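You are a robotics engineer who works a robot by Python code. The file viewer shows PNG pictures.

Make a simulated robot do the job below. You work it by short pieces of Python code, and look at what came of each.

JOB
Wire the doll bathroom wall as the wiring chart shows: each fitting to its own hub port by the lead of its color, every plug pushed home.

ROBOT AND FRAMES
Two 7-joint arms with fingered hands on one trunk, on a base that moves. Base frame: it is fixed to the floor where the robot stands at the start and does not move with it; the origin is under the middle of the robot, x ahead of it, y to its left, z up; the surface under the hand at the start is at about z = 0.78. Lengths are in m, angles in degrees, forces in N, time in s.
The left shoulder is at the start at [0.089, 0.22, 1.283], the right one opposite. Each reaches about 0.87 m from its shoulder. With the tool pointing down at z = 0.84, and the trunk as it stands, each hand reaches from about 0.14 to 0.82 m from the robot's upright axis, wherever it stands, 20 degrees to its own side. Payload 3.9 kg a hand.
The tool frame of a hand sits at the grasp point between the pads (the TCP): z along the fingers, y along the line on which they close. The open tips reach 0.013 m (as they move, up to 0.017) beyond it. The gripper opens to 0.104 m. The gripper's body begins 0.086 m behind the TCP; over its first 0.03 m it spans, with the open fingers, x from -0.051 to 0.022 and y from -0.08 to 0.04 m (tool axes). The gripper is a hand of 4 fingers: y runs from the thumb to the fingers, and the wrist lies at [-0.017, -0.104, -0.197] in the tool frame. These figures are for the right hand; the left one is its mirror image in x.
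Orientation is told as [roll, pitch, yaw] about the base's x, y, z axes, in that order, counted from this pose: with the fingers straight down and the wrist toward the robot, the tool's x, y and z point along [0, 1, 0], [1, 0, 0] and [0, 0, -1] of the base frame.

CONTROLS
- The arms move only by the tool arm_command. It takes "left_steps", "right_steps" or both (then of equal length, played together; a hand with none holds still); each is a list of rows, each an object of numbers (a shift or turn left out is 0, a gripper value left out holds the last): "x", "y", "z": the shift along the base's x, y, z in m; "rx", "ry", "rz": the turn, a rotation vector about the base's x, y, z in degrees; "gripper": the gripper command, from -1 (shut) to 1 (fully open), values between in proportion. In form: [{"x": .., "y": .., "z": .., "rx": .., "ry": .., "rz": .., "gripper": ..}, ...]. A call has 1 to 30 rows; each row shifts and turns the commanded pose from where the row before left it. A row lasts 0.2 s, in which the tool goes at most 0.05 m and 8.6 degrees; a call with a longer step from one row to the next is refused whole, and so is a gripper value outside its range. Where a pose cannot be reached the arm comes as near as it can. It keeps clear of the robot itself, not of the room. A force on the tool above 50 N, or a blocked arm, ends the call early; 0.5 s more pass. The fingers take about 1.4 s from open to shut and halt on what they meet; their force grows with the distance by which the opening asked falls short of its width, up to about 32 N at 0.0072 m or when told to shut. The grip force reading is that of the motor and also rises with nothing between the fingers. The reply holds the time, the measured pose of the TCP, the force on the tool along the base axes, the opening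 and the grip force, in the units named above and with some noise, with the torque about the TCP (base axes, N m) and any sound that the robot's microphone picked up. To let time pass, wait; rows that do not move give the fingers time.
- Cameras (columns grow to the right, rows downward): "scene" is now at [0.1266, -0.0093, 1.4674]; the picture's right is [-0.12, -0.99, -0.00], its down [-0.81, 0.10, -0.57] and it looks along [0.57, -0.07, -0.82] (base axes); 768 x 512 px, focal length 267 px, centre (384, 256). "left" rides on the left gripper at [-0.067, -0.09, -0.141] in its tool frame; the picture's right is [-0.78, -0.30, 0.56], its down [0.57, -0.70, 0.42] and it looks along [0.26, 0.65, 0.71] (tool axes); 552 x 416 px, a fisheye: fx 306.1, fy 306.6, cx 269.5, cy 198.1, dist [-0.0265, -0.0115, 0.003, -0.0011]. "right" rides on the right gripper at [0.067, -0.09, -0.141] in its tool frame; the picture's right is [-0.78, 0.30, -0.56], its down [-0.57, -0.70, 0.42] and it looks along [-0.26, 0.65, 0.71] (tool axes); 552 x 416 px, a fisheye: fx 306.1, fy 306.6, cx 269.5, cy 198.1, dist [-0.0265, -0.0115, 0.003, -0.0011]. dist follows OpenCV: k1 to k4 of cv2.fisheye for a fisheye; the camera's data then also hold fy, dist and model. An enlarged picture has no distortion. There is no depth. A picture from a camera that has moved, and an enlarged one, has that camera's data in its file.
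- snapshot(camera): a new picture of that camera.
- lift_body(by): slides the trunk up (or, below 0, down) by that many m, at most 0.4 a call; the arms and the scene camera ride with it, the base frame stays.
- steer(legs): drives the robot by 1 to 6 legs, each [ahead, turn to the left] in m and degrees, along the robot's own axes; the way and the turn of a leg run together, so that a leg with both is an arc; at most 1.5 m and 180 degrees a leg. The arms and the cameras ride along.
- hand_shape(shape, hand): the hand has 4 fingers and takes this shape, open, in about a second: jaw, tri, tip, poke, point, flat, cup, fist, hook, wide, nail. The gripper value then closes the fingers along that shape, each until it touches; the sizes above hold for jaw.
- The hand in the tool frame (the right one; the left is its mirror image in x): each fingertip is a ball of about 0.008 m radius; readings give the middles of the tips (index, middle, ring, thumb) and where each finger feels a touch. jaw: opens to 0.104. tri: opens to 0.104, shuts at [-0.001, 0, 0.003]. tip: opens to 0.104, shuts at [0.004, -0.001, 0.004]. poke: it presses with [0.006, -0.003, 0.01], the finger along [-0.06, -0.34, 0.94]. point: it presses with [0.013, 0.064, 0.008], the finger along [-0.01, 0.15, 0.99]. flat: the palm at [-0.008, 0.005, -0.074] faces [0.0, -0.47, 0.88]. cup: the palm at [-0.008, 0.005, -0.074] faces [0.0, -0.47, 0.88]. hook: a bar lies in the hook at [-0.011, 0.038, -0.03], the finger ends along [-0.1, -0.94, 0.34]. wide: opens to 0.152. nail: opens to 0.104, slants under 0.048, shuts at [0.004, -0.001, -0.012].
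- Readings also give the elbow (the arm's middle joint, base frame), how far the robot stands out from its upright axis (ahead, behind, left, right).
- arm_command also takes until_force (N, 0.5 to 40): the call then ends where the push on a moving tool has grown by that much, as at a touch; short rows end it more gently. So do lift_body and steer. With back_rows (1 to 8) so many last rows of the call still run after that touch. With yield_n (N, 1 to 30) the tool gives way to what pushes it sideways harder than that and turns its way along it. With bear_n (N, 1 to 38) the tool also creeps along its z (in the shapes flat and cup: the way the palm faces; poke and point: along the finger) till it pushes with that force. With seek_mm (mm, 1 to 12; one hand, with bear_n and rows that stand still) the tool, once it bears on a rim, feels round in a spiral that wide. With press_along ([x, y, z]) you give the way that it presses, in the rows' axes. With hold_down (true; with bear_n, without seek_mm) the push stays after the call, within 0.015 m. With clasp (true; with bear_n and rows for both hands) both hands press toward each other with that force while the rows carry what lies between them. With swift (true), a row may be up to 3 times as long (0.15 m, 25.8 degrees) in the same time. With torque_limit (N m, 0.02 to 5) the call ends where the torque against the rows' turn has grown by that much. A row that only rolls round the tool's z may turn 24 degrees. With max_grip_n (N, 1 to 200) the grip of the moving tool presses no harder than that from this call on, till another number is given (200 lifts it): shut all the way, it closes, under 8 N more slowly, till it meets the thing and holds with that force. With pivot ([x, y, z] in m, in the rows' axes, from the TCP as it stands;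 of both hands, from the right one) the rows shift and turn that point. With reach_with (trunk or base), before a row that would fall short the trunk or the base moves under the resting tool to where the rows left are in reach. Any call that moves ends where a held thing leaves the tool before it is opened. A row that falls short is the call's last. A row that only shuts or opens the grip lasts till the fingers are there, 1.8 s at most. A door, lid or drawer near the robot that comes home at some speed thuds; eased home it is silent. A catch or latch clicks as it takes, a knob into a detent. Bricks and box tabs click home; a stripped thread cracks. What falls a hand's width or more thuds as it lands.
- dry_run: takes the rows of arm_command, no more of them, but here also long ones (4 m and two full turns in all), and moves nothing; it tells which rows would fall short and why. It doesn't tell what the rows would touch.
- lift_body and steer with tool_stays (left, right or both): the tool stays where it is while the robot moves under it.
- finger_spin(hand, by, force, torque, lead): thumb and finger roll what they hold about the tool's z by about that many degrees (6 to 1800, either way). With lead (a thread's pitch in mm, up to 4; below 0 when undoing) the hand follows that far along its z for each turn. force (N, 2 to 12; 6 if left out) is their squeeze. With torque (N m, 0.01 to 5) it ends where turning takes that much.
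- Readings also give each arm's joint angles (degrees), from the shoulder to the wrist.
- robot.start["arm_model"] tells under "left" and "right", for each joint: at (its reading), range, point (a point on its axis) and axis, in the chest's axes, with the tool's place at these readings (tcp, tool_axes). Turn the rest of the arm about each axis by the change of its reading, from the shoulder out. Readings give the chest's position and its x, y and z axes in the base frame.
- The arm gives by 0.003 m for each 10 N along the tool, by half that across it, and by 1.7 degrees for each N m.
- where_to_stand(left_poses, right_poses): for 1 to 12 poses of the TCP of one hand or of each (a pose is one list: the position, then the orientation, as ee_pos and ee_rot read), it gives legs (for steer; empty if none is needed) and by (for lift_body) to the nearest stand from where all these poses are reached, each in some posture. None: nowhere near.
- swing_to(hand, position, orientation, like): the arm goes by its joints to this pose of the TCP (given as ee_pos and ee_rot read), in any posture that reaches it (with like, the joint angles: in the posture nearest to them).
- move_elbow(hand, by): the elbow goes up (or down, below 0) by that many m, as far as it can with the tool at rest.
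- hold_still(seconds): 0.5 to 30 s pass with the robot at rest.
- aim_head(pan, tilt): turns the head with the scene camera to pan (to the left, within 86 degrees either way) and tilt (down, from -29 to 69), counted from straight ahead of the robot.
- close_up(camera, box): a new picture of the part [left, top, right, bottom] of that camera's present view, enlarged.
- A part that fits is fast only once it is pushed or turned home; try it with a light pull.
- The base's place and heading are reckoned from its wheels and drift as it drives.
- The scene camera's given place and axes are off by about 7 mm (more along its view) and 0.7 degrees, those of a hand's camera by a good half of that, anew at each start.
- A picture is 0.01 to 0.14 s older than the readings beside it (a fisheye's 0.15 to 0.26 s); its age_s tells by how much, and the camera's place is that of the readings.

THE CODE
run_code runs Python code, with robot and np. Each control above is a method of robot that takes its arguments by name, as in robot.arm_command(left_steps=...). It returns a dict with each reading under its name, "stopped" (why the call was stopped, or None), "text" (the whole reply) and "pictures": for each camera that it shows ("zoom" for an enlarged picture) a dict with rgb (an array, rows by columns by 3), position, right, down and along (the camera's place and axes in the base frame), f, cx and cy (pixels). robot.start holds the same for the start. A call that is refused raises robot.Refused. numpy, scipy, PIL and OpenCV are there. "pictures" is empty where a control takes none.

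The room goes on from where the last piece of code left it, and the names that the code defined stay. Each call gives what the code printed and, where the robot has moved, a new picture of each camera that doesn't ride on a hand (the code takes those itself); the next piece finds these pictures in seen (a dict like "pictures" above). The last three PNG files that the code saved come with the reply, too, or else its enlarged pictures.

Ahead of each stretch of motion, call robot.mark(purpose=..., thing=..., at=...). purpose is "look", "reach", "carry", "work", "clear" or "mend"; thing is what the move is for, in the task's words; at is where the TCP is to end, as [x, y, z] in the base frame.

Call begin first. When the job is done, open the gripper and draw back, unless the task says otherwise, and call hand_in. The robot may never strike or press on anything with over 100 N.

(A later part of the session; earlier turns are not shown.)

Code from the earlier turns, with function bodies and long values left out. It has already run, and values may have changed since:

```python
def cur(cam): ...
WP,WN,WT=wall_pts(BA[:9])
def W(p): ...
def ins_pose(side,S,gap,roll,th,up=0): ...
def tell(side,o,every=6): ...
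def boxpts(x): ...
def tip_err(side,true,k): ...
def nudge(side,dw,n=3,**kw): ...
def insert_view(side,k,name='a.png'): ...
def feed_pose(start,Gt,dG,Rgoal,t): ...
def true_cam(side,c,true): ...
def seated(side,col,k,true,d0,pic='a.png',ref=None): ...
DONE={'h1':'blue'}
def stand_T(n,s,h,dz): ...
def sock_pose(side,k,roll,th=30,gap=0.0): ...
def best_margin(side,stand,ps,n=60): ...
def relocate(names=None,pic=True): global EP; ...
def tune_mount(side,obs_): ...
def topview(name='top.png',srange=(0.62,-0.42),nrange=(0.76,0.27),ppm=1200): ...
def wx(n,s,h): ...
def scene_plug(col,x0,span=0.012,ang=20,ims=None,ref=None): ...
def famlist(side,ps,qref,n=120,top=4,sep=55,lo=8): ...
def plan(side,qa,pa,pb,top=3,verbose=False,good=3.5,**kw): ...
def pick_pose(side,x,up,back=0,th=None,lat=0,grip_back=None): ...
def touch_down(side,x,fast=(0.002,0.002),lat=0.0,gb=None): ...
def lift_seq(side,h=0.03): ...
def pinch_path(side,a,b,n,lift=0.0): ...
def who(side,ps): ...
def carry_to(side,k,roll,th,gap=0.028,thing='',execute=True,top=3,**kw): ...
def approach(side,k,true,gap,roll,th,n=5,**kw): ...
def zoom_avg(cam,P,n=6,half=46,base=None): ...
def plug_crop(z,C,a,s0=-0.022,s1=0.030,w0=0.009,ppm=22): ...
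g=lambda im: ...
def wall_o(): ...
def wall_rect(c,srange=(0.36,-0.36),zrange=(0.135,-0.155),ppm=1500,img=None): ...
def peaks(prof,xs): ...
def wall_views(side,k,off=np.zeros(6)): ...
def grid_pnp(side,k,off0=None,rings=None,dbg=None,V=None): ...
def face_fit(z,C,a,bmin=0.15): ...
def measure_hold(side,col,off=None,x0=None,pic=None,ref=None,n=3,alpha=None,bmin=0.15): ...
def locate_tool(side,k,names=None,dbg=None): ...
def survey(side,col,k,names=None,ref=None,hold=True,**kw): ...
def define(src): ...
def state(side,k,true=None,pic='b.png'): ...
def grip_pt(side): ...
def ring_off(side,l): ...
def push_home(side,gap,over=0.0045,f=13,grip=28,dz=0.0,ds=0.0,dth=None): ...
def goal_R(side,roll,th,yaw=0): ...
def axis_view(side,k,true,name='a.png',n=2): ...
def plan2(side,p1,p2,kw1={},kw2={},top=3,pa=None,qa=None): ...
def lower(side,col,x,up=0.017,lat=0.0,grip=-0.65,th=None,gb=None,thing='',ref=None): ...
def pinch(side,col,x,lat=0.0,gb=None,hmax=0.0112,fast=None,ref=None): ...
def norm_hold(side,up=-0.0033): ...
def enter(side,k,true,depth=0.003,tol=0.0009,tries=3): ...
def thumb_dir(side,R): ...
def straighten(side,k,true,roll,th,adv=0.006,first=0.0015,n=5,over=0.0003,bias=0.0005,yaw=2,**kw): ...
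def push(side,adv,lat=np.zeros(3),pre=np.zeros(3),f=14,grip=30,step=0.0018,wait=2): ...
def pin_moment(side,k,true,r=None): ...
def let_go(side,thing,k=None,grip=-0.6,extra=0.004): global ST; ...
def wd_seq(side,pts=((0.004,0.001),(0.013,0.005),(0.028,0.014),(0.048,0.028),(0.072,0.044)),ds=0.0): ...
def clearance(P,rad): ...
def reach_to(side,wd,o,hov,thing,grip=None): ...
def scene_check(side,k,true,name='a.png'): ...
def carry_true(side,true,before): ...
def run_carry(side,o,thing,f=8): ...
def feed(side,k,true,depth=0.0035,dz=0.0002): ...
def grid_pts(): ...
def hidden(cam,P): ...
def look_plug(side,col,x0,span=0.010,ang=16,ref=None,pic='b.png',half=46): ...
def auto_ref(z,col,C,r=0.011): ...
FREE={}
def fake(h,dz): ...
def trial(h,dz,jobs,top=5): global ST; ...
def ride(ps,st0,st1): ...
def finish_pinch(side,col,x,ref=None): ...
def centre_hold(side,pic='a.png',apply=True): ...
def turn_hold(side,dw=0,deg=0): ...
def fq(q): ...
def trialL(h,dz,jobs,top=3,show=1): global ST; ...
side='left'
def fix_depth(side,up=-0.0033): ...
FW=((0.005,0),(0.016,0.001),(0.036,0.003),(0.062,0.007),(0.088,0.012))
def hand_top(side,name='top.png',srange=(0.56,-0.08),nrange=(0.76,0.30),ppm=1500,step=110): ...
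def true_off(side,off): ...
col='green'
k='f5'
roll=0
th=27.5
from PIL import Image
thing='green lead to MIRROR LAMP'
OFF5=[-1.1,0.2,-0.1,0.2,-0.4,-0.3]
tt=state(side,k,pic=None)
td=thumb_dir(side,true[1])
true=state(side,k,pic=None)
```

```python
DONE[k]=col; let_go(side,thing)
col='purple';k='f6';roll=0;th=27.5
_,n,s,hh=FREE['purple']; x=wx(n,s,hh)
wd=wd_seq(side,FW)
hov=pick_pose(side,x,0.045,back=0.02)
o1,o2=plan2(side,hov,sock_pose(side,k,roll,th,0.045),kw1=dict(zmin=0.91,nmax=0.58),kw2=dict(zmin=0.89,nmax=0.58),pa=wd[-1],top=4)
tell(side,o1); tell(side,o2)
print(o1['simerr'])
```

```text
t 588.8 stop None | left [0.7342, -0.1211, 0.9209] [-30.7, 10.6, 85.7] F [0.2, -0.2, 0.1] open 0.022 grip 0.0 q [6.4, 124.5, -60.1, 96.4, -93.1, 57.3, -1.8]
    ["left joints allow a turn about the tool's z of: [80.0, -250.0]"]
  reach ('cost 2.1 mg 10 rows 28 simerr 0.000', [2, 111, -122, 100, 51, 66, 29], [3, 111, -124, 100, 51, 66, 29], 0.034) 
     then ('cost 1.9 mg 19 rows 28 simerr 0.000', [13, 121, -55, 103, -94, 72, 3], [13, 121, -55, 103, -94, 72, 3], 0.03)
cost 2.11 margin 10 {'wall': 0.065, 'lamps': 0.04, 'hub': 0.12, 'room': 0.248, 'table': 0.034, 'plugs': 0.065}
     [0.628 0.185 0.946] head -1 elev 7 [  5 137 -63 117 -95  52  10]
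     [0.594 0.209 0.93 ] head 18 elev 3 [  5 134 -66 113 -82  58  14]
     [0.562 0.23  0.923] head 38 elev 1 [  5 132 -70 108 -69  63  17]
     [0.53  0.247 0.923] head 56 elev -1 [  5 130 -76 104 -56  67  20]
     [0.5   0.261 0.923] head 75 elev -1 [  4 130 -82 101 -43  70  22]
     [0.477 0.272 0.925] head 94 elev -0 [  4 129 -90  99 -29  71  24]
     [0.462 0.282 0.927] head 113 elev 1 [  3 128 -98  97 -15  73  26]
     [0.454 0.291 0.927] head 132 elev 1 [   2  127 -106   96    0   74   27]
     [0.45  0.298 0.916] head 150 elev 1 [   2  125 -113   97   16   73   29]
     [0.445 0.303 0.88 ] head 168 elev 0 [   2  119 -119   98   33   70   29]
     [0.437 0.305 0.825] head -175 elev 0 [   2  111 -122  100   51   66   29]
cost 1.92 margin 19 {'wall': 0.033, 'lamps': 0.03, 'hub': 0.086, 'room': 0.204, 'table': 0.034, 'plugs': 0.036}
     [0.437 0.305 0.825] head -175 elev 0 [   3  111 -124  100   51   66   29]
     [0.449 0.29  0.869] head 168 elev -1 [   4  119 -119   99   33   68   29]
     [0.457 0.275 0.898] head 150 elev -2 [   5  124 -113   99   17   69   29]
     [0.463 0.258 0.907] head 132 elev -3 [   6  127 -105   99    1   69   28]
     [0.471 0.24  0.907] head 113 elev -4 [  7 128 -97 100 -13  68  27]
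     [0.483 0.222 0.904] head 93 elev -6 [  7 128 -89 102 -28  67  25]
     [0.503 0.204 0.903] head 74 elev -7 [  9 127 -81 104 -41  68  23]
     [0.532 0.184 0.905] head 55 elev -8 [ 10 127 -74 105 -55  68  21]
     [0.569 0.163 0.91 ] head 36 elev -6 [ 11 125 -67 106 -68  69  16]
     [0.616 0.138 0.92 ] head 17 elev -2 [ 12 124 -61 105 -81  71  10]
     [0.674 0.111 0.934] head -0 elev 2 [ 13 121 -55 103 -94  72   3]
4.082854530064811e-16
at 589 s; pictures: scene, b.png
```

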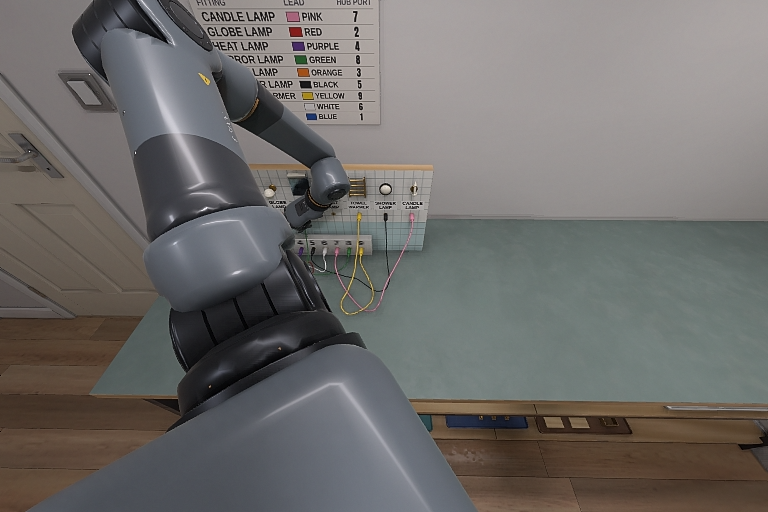

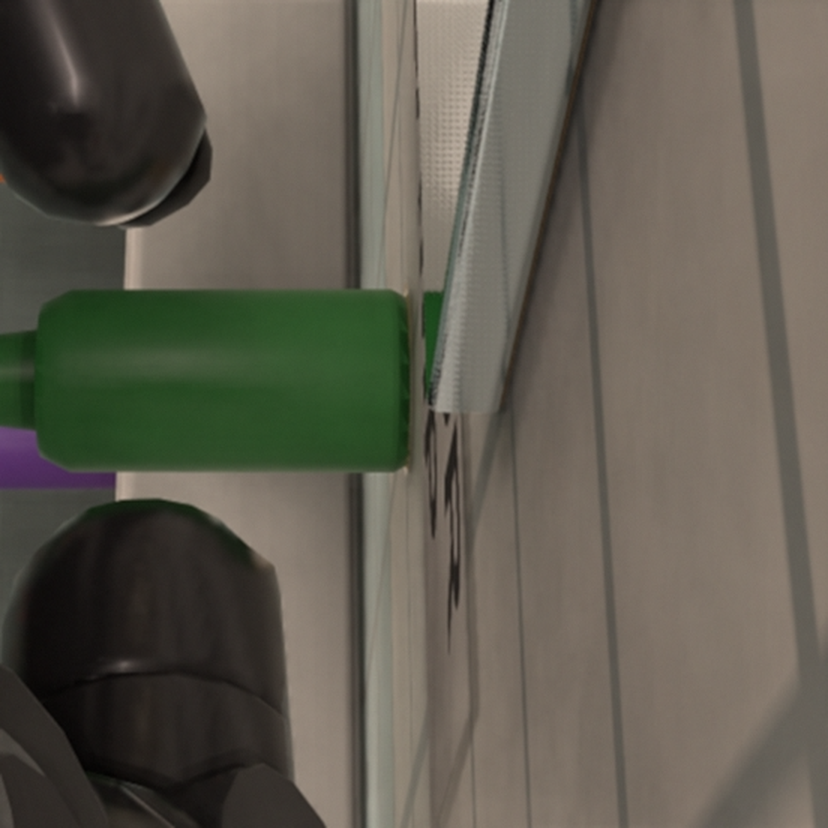

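```python
thing='purple lead, free plug'
r=reach_to(side,wd,o1,hov,thing)
x,_,_=look_plug(side,col,x)
Image.fromarray(cur(side)['rgb']).resize((1104,832)).save('a.png')
```

```text
every row is in reach
t 596.4 stop None | left [0.5233, 0.1025, 0.8106] [-24.0, 8.2, -86.8] F [0.5, 0.4, -0.5] open 0.0219 grip 0.1 q [0.0, 110.2, -120.8, 99.5, 51.6, 66.0, 29.6]
    ["left joints allow a turn about the tool's z of: [360.0, -60.0]"]
    off cmd mm [ 1.5 -0.1 -1.1] deg [-0.03  0.26  0.36]
plug [0.4968 0.1109] n,s [0.4099 0.3017] head -174.2 inl 1.0 sc 0.63 | pinch rel (fwd,left,up) mm [-26.9  -1.5  44.9]
at 596 s; pictures: scene, b.png, a.png
```

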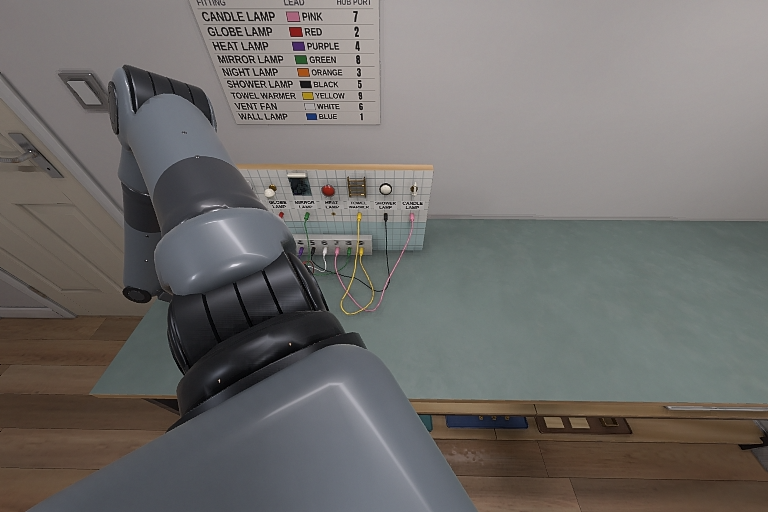

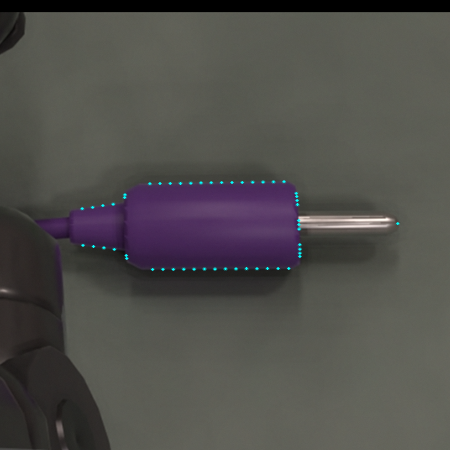

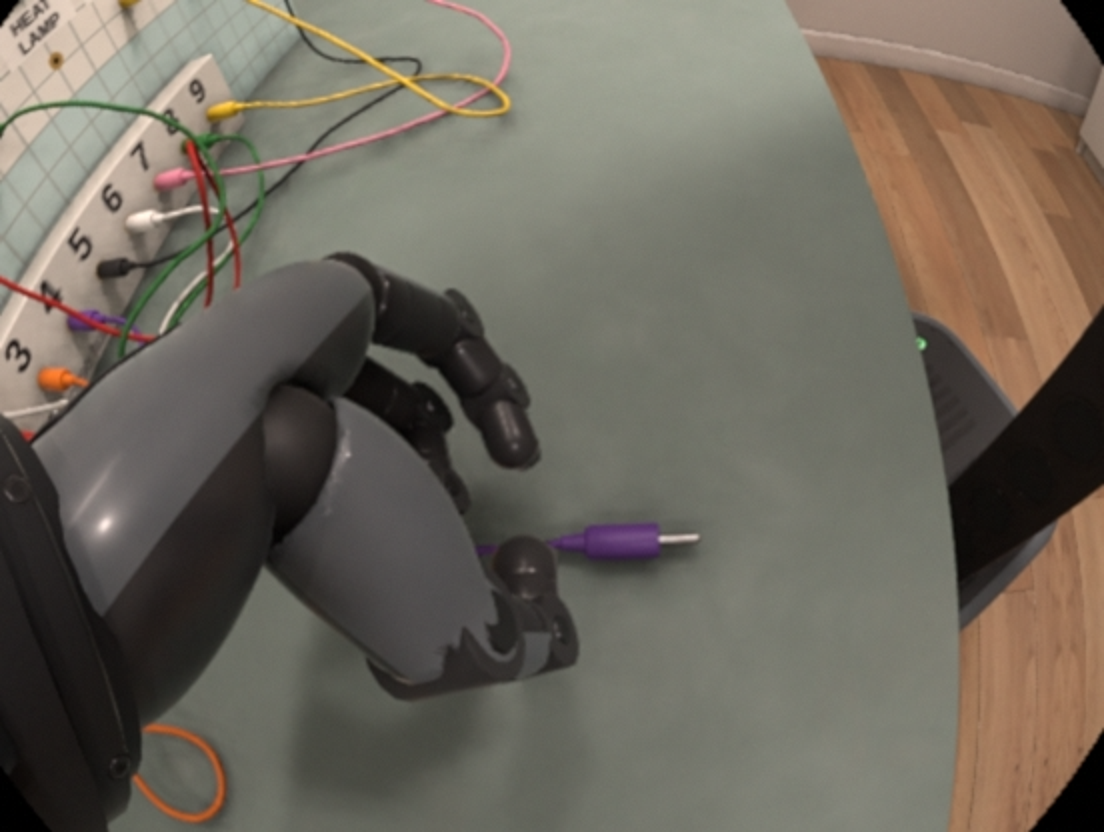

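```python
z=robot.close_up(camera='left',box=[0,0,200,200])['pictures']['zoom']['rgb']; Image.fromarray(z).save('a.png')
z=robot.close_up(camera='scene',box=[260,190,400,320])['pictures']['zoom']['rgb']; Image.fromarray(z).save('b.png')
z=robot.snapshot(camera='right')['pictures']['right']['rgb']; Image.fromarray(z).resize((1104,832)).save('c.png')
```

```text
at 596 s; pictures: a.png, b.png, c.png
```

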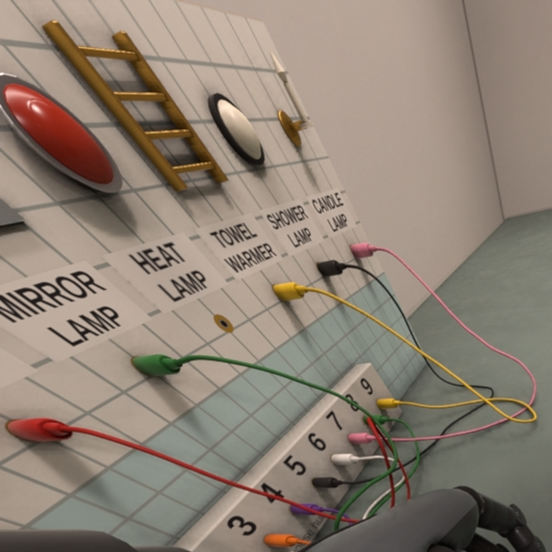

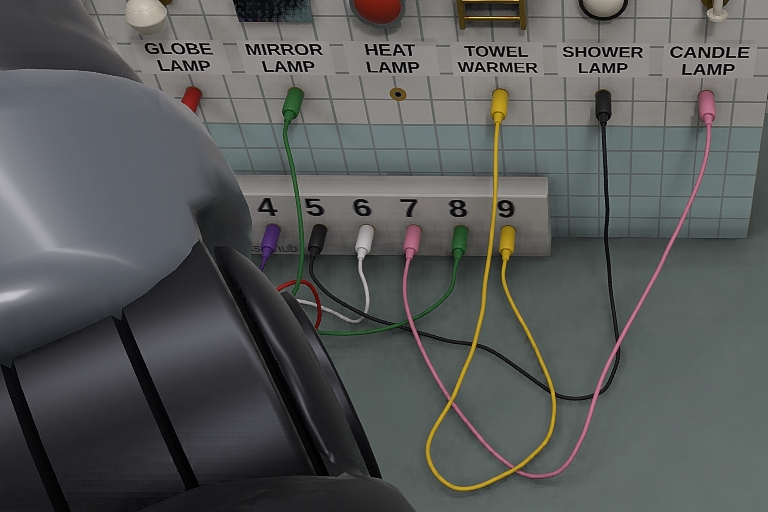

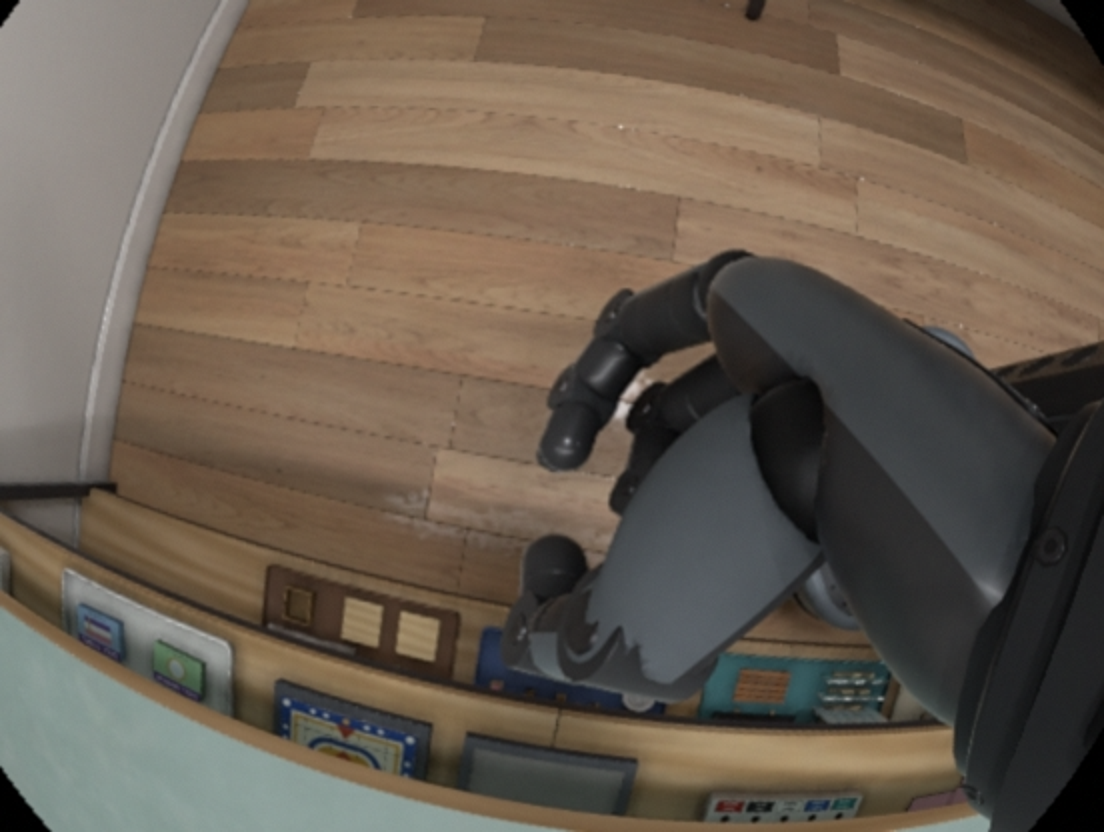

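```python
x2,inl,sc=lower(side,col,x,up=0.016,lat=0,grip=-0.63,thing=thing)
Image.fromarray(cur(side)['rgb']).resize((1104,832)).save('a.png')
```

```text
t 597.7 stop None | left [0.5029, 0.1071, 0.7817] [-23.8, 8.5, -86.8] F [0.4, -0.1, -1.8] open 0.0189 grip 0.1 q [-0.7, 105.7, -120.6, 99.6, 55.5, 64.0, 25.5]
    ["left joints allow a turn about the tool's z of: [290.0, -70.0]"]
    off cmd mm [ 0.1 -0.2 -1. ] deg [0.1  0.19 0.17]
plug [0.4969 0.1098] n,s [0.4104 0.3008] head -174.7 inl 0.83 sc 0.58 | pinch rel (fwd,left,up) mm [-8.1 -0.3 15.9]
at 598 s; pictures: scene, b.png, a.png
```

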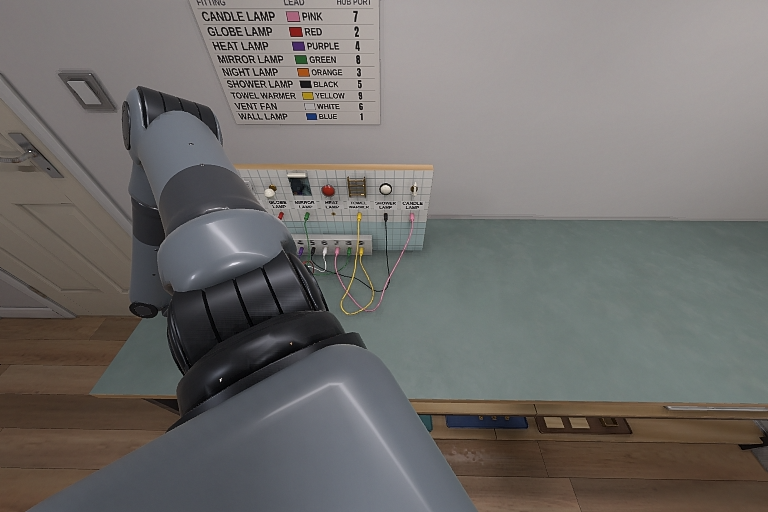

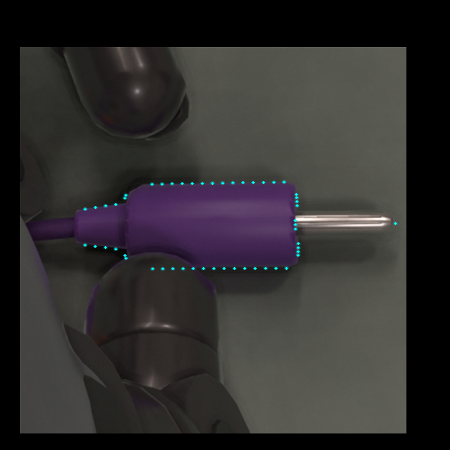

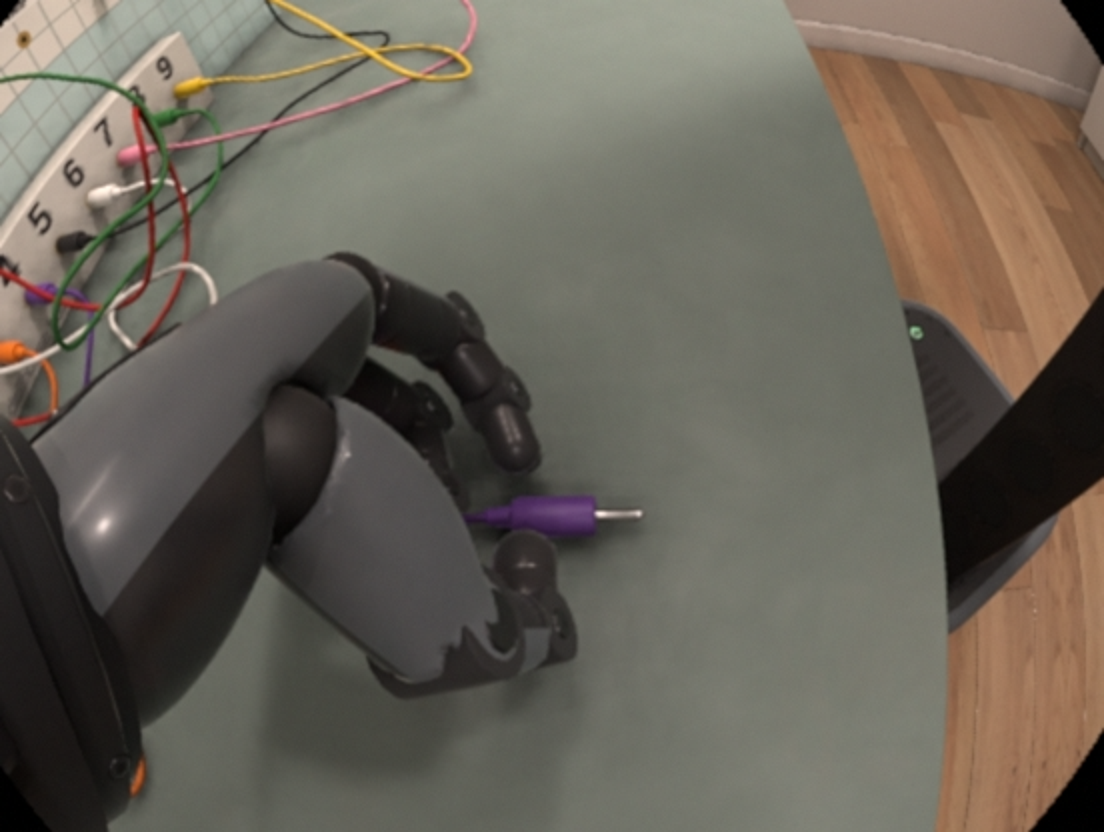

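```python
ok=pinch(side,col,x2,lat=0,hmax=0.0118)
print(ok)
```

```text
t 599.4 stop stopped in row 6 (left hand): the force on the tool changed by as much as was asked; the commanded pose now lies on the row's line, as far along as the tool got | left [0.5027, 0.1077, 0.7772] [-23.7, 8.5, -86.7] F [-0.2, 0.5, 0.6] open 0.0188 grip 0.0 q [-0.8, 104.7, -120.4, 99.1, 56.2, 63.8, 25.2]
    ['left_touch: [[-0.0037, 0.0208, -0.0045], -, -, -]', "left joints allow a turn about the tool's z of: [280.0, -70.0]", "stopped in row 6 (left hand): the force on the tool changed by as much as was asked; the commanded pose now lies on the row's line, as far along as the tool got"]
    off cmd mm [0. 0. 0.] deg [0. 0. 0.]
   pinch height mm 10.0 torque [-0.02, 0.01, 0.0]
t 601.5 stop None | left [0.5035, 0.1082, 0.7755] [-23.7, 8.6, -86.7] F [0.0, 0.2, 1.7] open 0.0065 grip 5.0 q [-0.8, 104.7, -120.3, 99.2, 56.3, 63.6, 25.1]
    ['left_mean force: [-0.09, 0.13, 2.89]', 'left_touch: [[-0.0048, 0.003, -0.0111], -, -, [-0.0023, -0.0069, -0.0093]]', 'right_mean force: [0.02, 0.22, 0.25]', "left joints allow a turn about the tool's z of: [280.0, -70.0]"]
[[-0.0085, 0.0086, -0.0113], [0.0115, -0.0032, -0.0548], [0.03, -0.0057, -0.0615], [0.0003, -0.0136, -0.0134]]
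   pinch height mm 10.5
plug [0.4947 0.1098] n,s [0.4084 0.3   ] head -173.8 inl 0.79 sc 0.57 | pinch rel (fwd,left,up) mm [-7.  -0.1 10.5]
  plug centre from pinch (fwd,left,up) mm [ 7.   0.2 -4.5] tilt 25.1 side 0.6
True
at 601 s; pictures: scene, b.png, a.png
```

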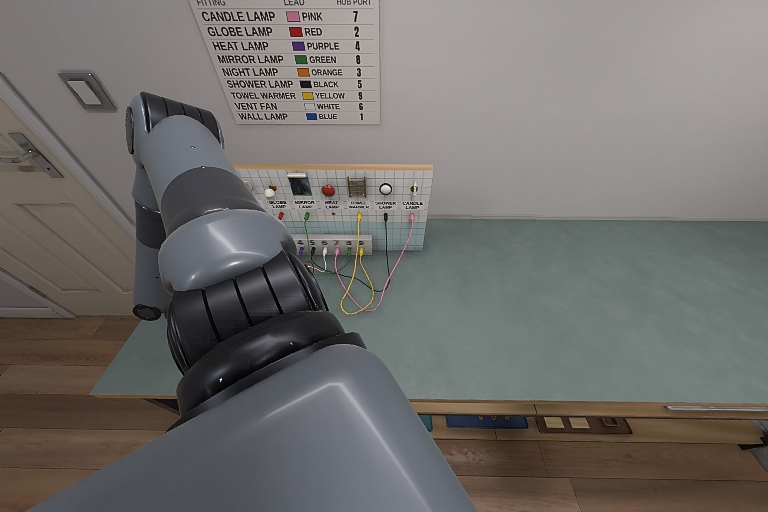

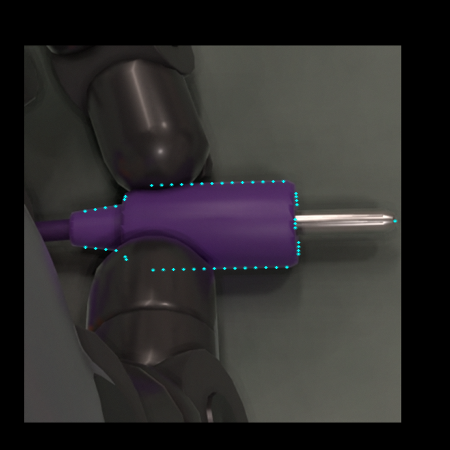

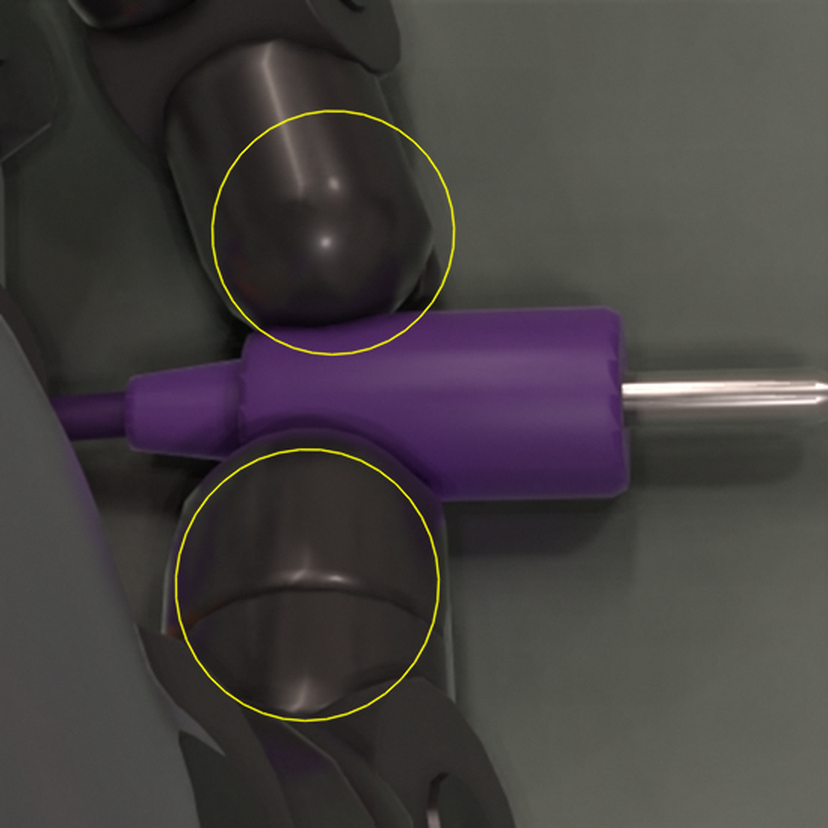

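```python
norm_hold(side)
zl=robot.close_up(camera='left',box=[0,20,150,170])['pictures']['zoom']; Image.fromarray(zl['rgb']).resize((900,900)).save('a.png')
zs=robot.close_up(camera='scene',box=[280,200,370,290])['pictures']['zoom']; Image.fromarray(zs['rgb']).resize((900,900)).save('b.png')
print(zl['rgb'].shape,zs['rgb'].shape)
```

```text
(552, 552, 3) (512, 768, 3)
at 601 s; pictures: a.png, b.png
```

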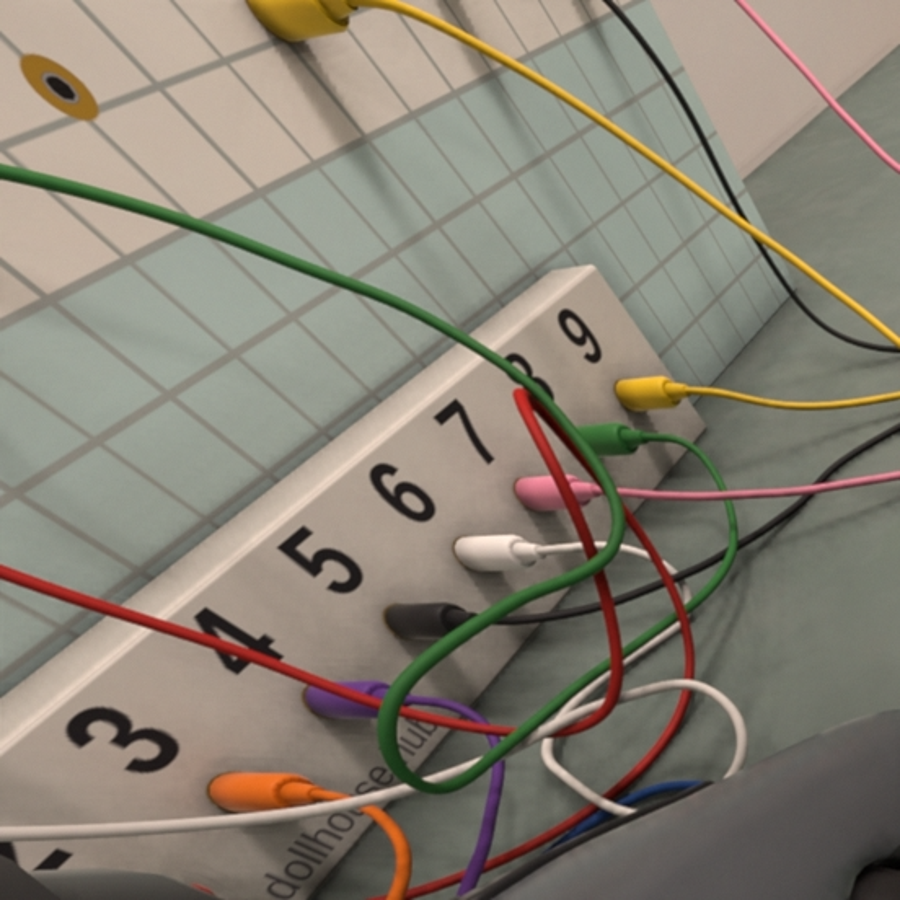

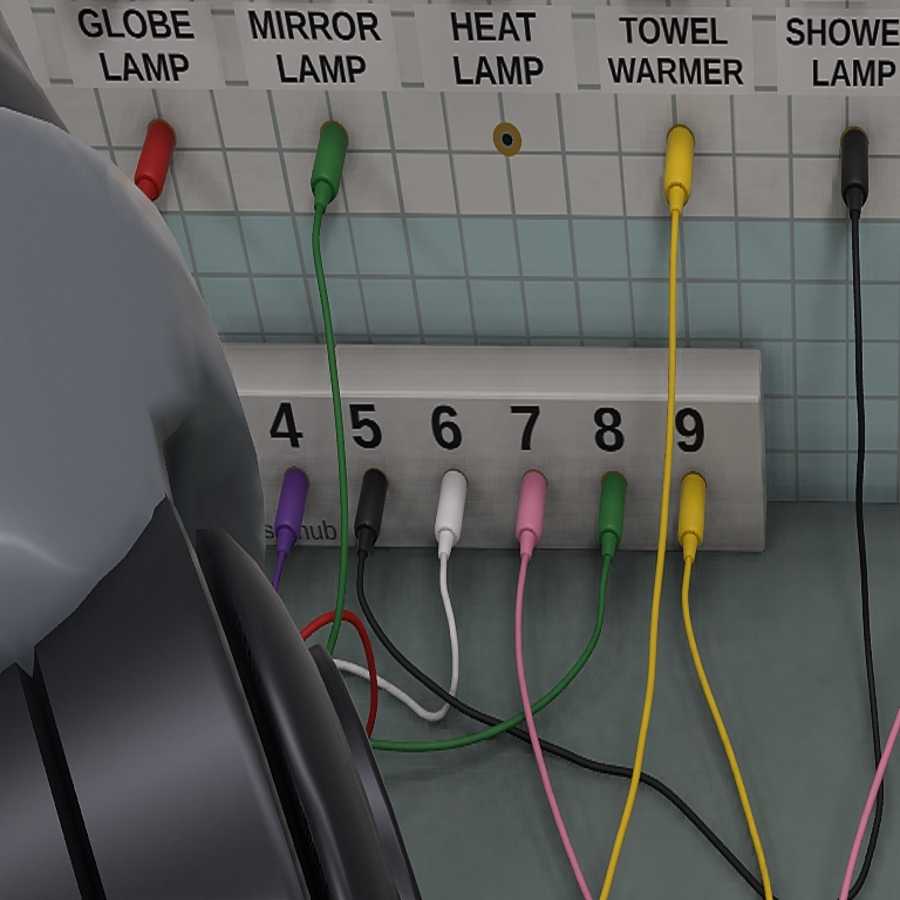

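```python
def ray_(c,u,v):
    h,w=c['rgb'].shape[:2]; u=u*w/900; v=v*h/900
    d=np.array(c['along'])+np.array(c['right'])*(u-c['cx'])/c['f']+np.array(c['down'])*(v-c['cy'])/c['f']; return np.array(c['position']),d/np.linalg.norm(d)
def tri_(r1,r2):
    A=sum(np.eye(3)-np.outer(d,d) for p,d in(r1,r2)); b=sum((np.eye(3)-np.outer(d,d))@p for p,d in(r1,r2)); X=np.linalg.solve(A,b)
    return W(X).round(3),round(float(np.linalg.norm(np.cross(X-r1[0],r1[1]))),4)
print('h8 check',tri_(ray_(zl,590,440),ray_(zs,612,485)),W(WP['h8']))
print('red top',tri_(ray_(zl,522,395),ray_(zs,340,612)))
for u,v in[(620,520),(600,565),(480,620),(385,730),(440,788)]:
    p,d=ray_(zl,u,v); print((u,v),[W(p+d*t).round(3) for t in(0.12,0.15,0.18)])
thing='purple lead to HEAT LAMP'
o=carry_to(side,k,roll,th,thing=thing,execute=False,top=2,zmin=0.915,nmax=0.56); print(o['ok'])
```

```text
h8 check (array([0.71 , 0.075, 0.816]), 0.0004) [0.7121 0.0729 0.813 ]
red top (array([0.605, 0.172, 0.873]), 0.0011)
(620, 520) [array([0.468, 0.287, 0.904]), array([0.49 , 0.269, 0.893]), array([0.512, 0.251, 0.883])]
(600, 565) [array([0.471, 0.291, 0.901]), array([0.493, 0.275, 0.89 ]), array([0.516, 0.258, 0.879])]
(480, 620) [array([0.479, 0.303, 0.902]), array([0.503, 0.289, 0.892]), array([0.528, 0.275, 0.881])]
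(385, 730) [array([0.484, 0.317, 0.9  ]), array([0.51 , 0.307, 0.888]), array([0.536, 0.296, 0.877])]
(440, 788) [array([0.482, 0.32 , 0.893]), array([0.508, 0.31 , 0.881]), array([0.533, 0.301, 0.868])]
     ('cost 2.1 mg 18 rows 28 simerr 0.000', [9, 121, -51, 103, -93, 71, 3], [9, 121, -52, 103, -93, 71, 3], 0.029)
     ('cost 2.1 mg 18 rows 28 simerr 0.000', [9, 121, -51, 103, -93, 71, 3], [9, 121, -52, 103, -93, 71, 3], 0.029)
every row is in reach
cost 2.11 margin 18 {'wall': 0.032, 'lamps': 0.029, 'hub': 0.085, 'room': 0.204, 'table': 0.032, 'plugs': 0.035}
     [0.418 0.302 0.823] head -175 elev 0 [  -1  111 -121  103   52   64   26]
     [0.431 0.29  0.881] head 169 elev -0 [  -1  120 -117  102   34   70   27]
     [0.439 0.276 0.92 ] head 151 elev -0 [   0  126 -111  101   17   74   28]
     [0.444 0.259 0.932] head 132 elev -1 [   1  129 -103  100    2   76   27]
     [0.452 0.24  0.932] head 113 elev -3 [  2 129 -94 101 -13  76  26]
     [0.464 0.221 0.93 ] head 94 elev -6 [  3 129 -85 102 -27  75  25]
     [0.486 0.203 0.928] head 75 elev -8 [  5 129 -77 104 -40  75  23]
     [0.517 0.183 0.928] head 55 elev -9 [  6 128 -69 106 -53  75  20]
     [0.558 0.162 0.927] head 36 elev -7 [  7 127 -62 107 -66  75  15]
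     [0.61  0.138 0.927] head 17 elev -4 [  8 124 -56 106 -79  73  10]
     [0.675 0.111 0.933] head -1 elev 2 [  9 121 -51 103 -93  71   3]
True
at 601 s; pictures: scene
```

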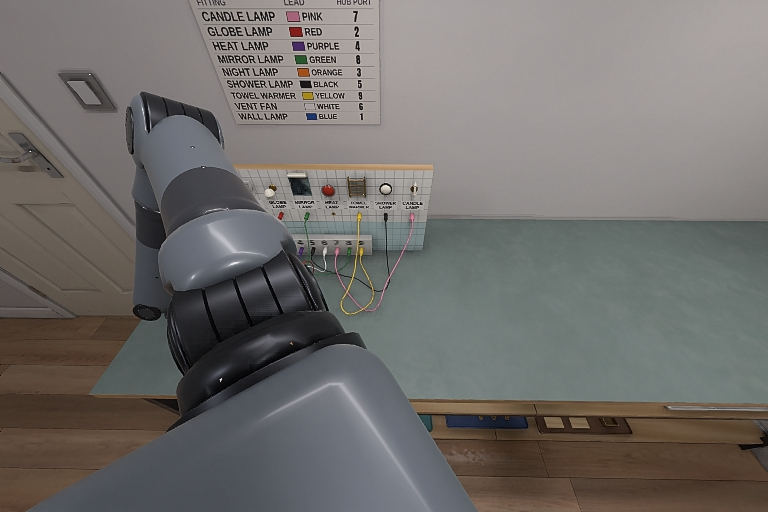

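```python
r=run_carry(side,o,thing)
true=survey(side,col,k,names=[k]); fix_depth(side); print(tip_err(side,true,k)*1000)
Image.fromarray(cur(side)['rgb']).resize((1104,832)).save('a.png')
print(who(side,true))
for gap,t_ in[(0.004,27.5),(-0.003,27.5),(-0.006,32),(-0.013,32)]:
    print(gap,t_,who(side,ins_pose(side,WP[k],gap,roll,t_)))
```

```text
t 609.1 stop None | left [0.6656, -0.1716, 0.918] [-26.0, 8.9, 87.1] F [0.2, 0.0, 0.1] open 0.0055 grip 3.5 q [7.7, 120.8, -50.3, 102.4, -93.2, 71.1, 2.9]
    ['left_touch: [[-0.0059, 0.0035, -0.0108], -, -, [-0.0026, -0.0066, -0.0094]]', "left joints allow a turn about the tool's z of: [90.0, -170.0]"]
    off cmd mm [ 1.7 -0.4 -1.3] deg [0.24 0.08 0.28]
  grid pts 187 inliers 0.88 median 0.17 rings res mm [] off [-0.7 -0.4  0.  -0.4 -0.4 -1.1]
  plug centre from pinch (fwd,left,up) mm [ 7.6  0.3 -4.2] tilt 22.8 side 3.4
  fit [0.52] coarse 0.52 face alpha 4.4 (np.float64(0.85), np.float64(0.75)) res mm side 0.04 {4: [0.08, -0.02, 0.37, 0.24], 5: [-0.06]} prior [-0.2  0.4 -2.4]
  rings [] tip - socket (n,s,z) mm [-27.73   1.2    0.54] axis yaw 3.0 elev 4.5 camera [-38. -59. 156.]
  at pinch (fwd,left,up) [ 0.29 -0.45 -3.3 ] moved -0.92
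[-27.6436   0.8762   1.404 ]
[(29, 9, 'lamps'), (35, 3, 'plugs'), (42, 4, 'lamps')]
0.004 27.5 [(18, 9, 'wall'), (24, 4, 'lamps'), (26, 3, 'plugs')]
-0.003 27.5 [(15, 9, 'wall'), (19, 3, 'wall'), (19, 4, 'lamps')]
-0.006 32 [(16, 3, 'wall'), (18, 9, 'wall'), (21, 4, 'lamps')]
-0.013 32 [(9, 3, 'wall'), (15, 9, 'wall'), (16, 1, 'wall')]
at 609 s; pictures: scene, survey.png, a.png
```

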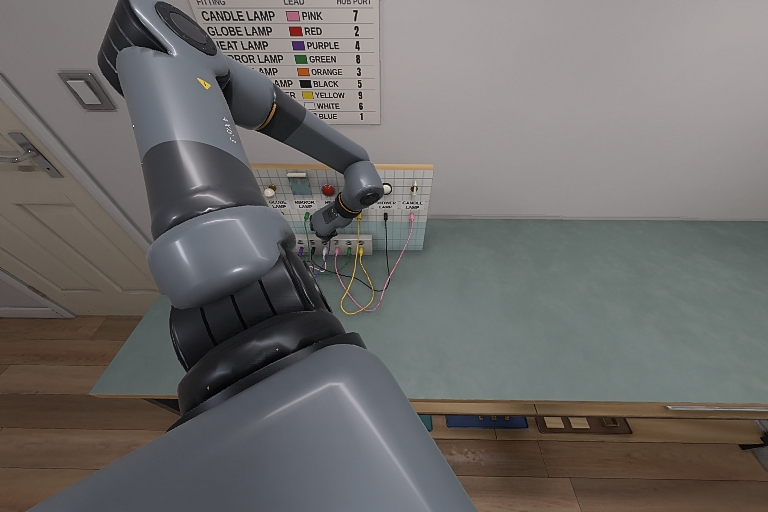

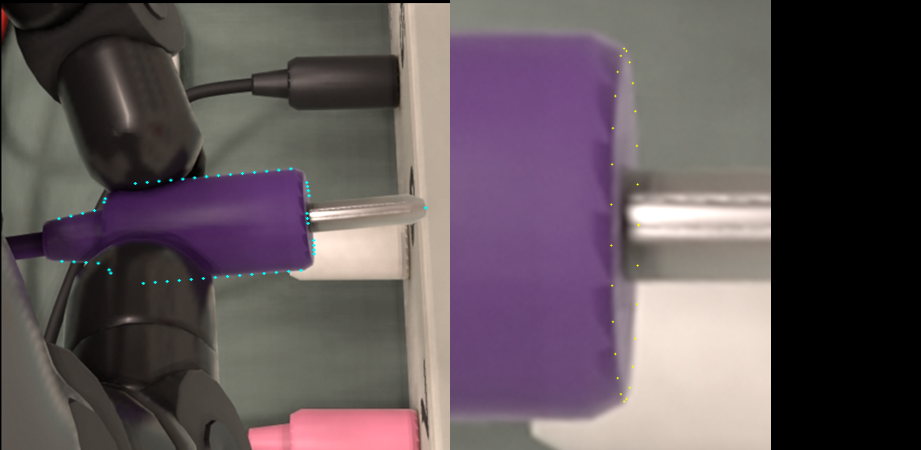

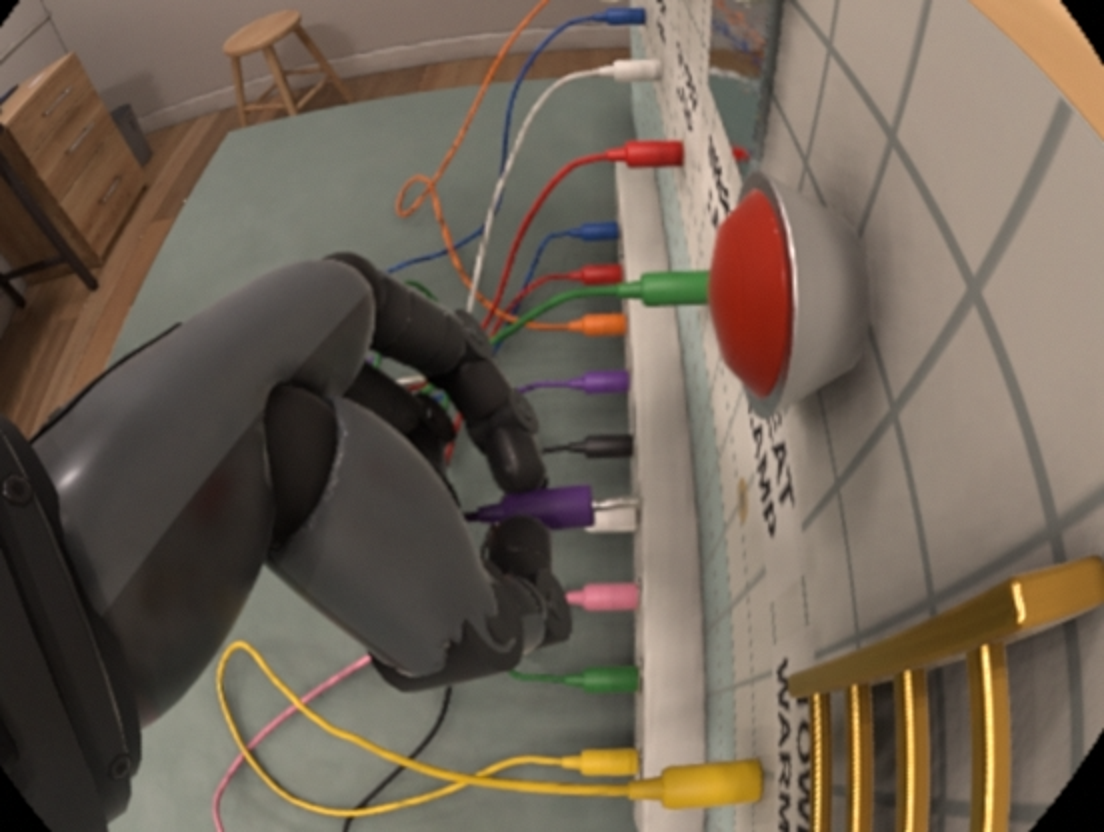

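```python
zs=robot.close_up(camera='scene',box=[280,200,385,300])['pictures']['zoom']; Image.fromarray(zs['rgb']).resize((1000,950)).save('b.png')
```

```text
at 609 s; pictures: b.png
```

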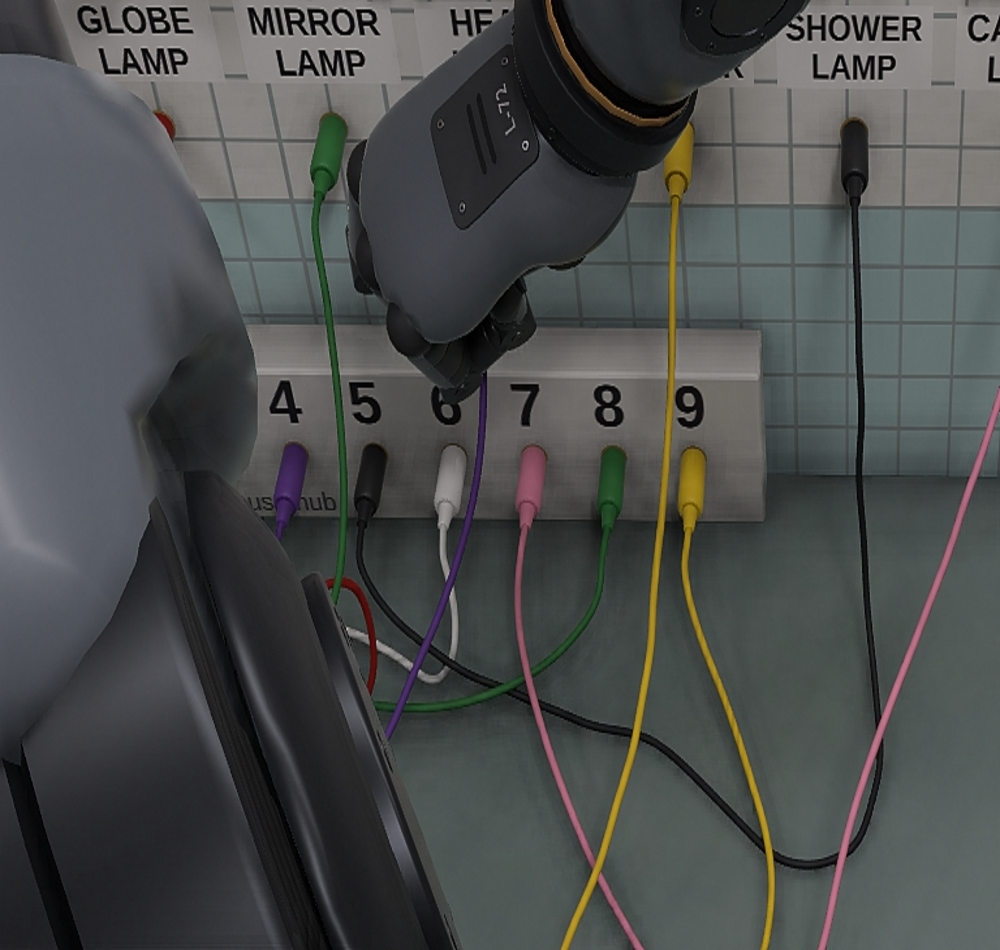

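```python
robot.mark(purpose='carry',thing=thing,at=[float(v) for v in ins_pose(side,WP[k],0.004,roll,th)[0]])
r=approach(side,k,true,0.004,roll,th,n=6,until_force=2.5)
true=survey(side,col,k,names=[k]); fix_depth(side); print(tip_err(side,true,k)*1000); insert_view(side,k,'b.png'); axis_view(side,k,true)
```

```text
t 610.8 stop None | left [0.6834, -0.1811, 0.9172] [-26.2, 9.1, 83.6] F [-0.9, -0.1, 0.2] open 0.0055 grip 3.8 q [7.7, 119.2, -49.9, 98.9, -95.0, 69.9, -1.5]
    ['left_touch: [[-0.0063, 0.0032, -0.0113], -, -, [-0.0034, -0.0068, -0.0103]]', "left joints allow a turn about the tool's z of: [90.0, -230.0]"]
    off cmd mm [-2.5 -1.1 -0.6] deg [ 0.23  0.01 -0.17]
  grid pts 50 inliers 0.98 median 0.13 rings res mm [] off [-1.   0.2  0.   0.5  0.8 -0.9]
  plug centre from pinch (fwd,left,up) mm [ 7.6  0.4 -4.1] tilt 23.3 side 3.7
  fit [0.5] coarse 0.50 face alpha 3.9 (np.float64(0.83), np.float64(0.72)) res mm side 0.06 {4: [0.02, 0.01, -0.2, 0.04], 5: [-0.19]} prior [-0.2  0.3 -2.2]
  rings [] tip - socket (n,s,z) mm [-5.19 -0.22 -0.96] axis yaw 0.1 elev 4.3 camera [-19. -60. 155.]
  at pinch (fwd,left,up) [ 0.24 -0.43 -3.3 ] moved -0.83
[-5.133  -0.5099 -0.1812]
  index, thumb [array([-38.3,   9.9,  -0.5]), array([-38.5, -11.6,   0.9])]
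at 611 s; pictures: scene, survey.png, b.png, a.png
```

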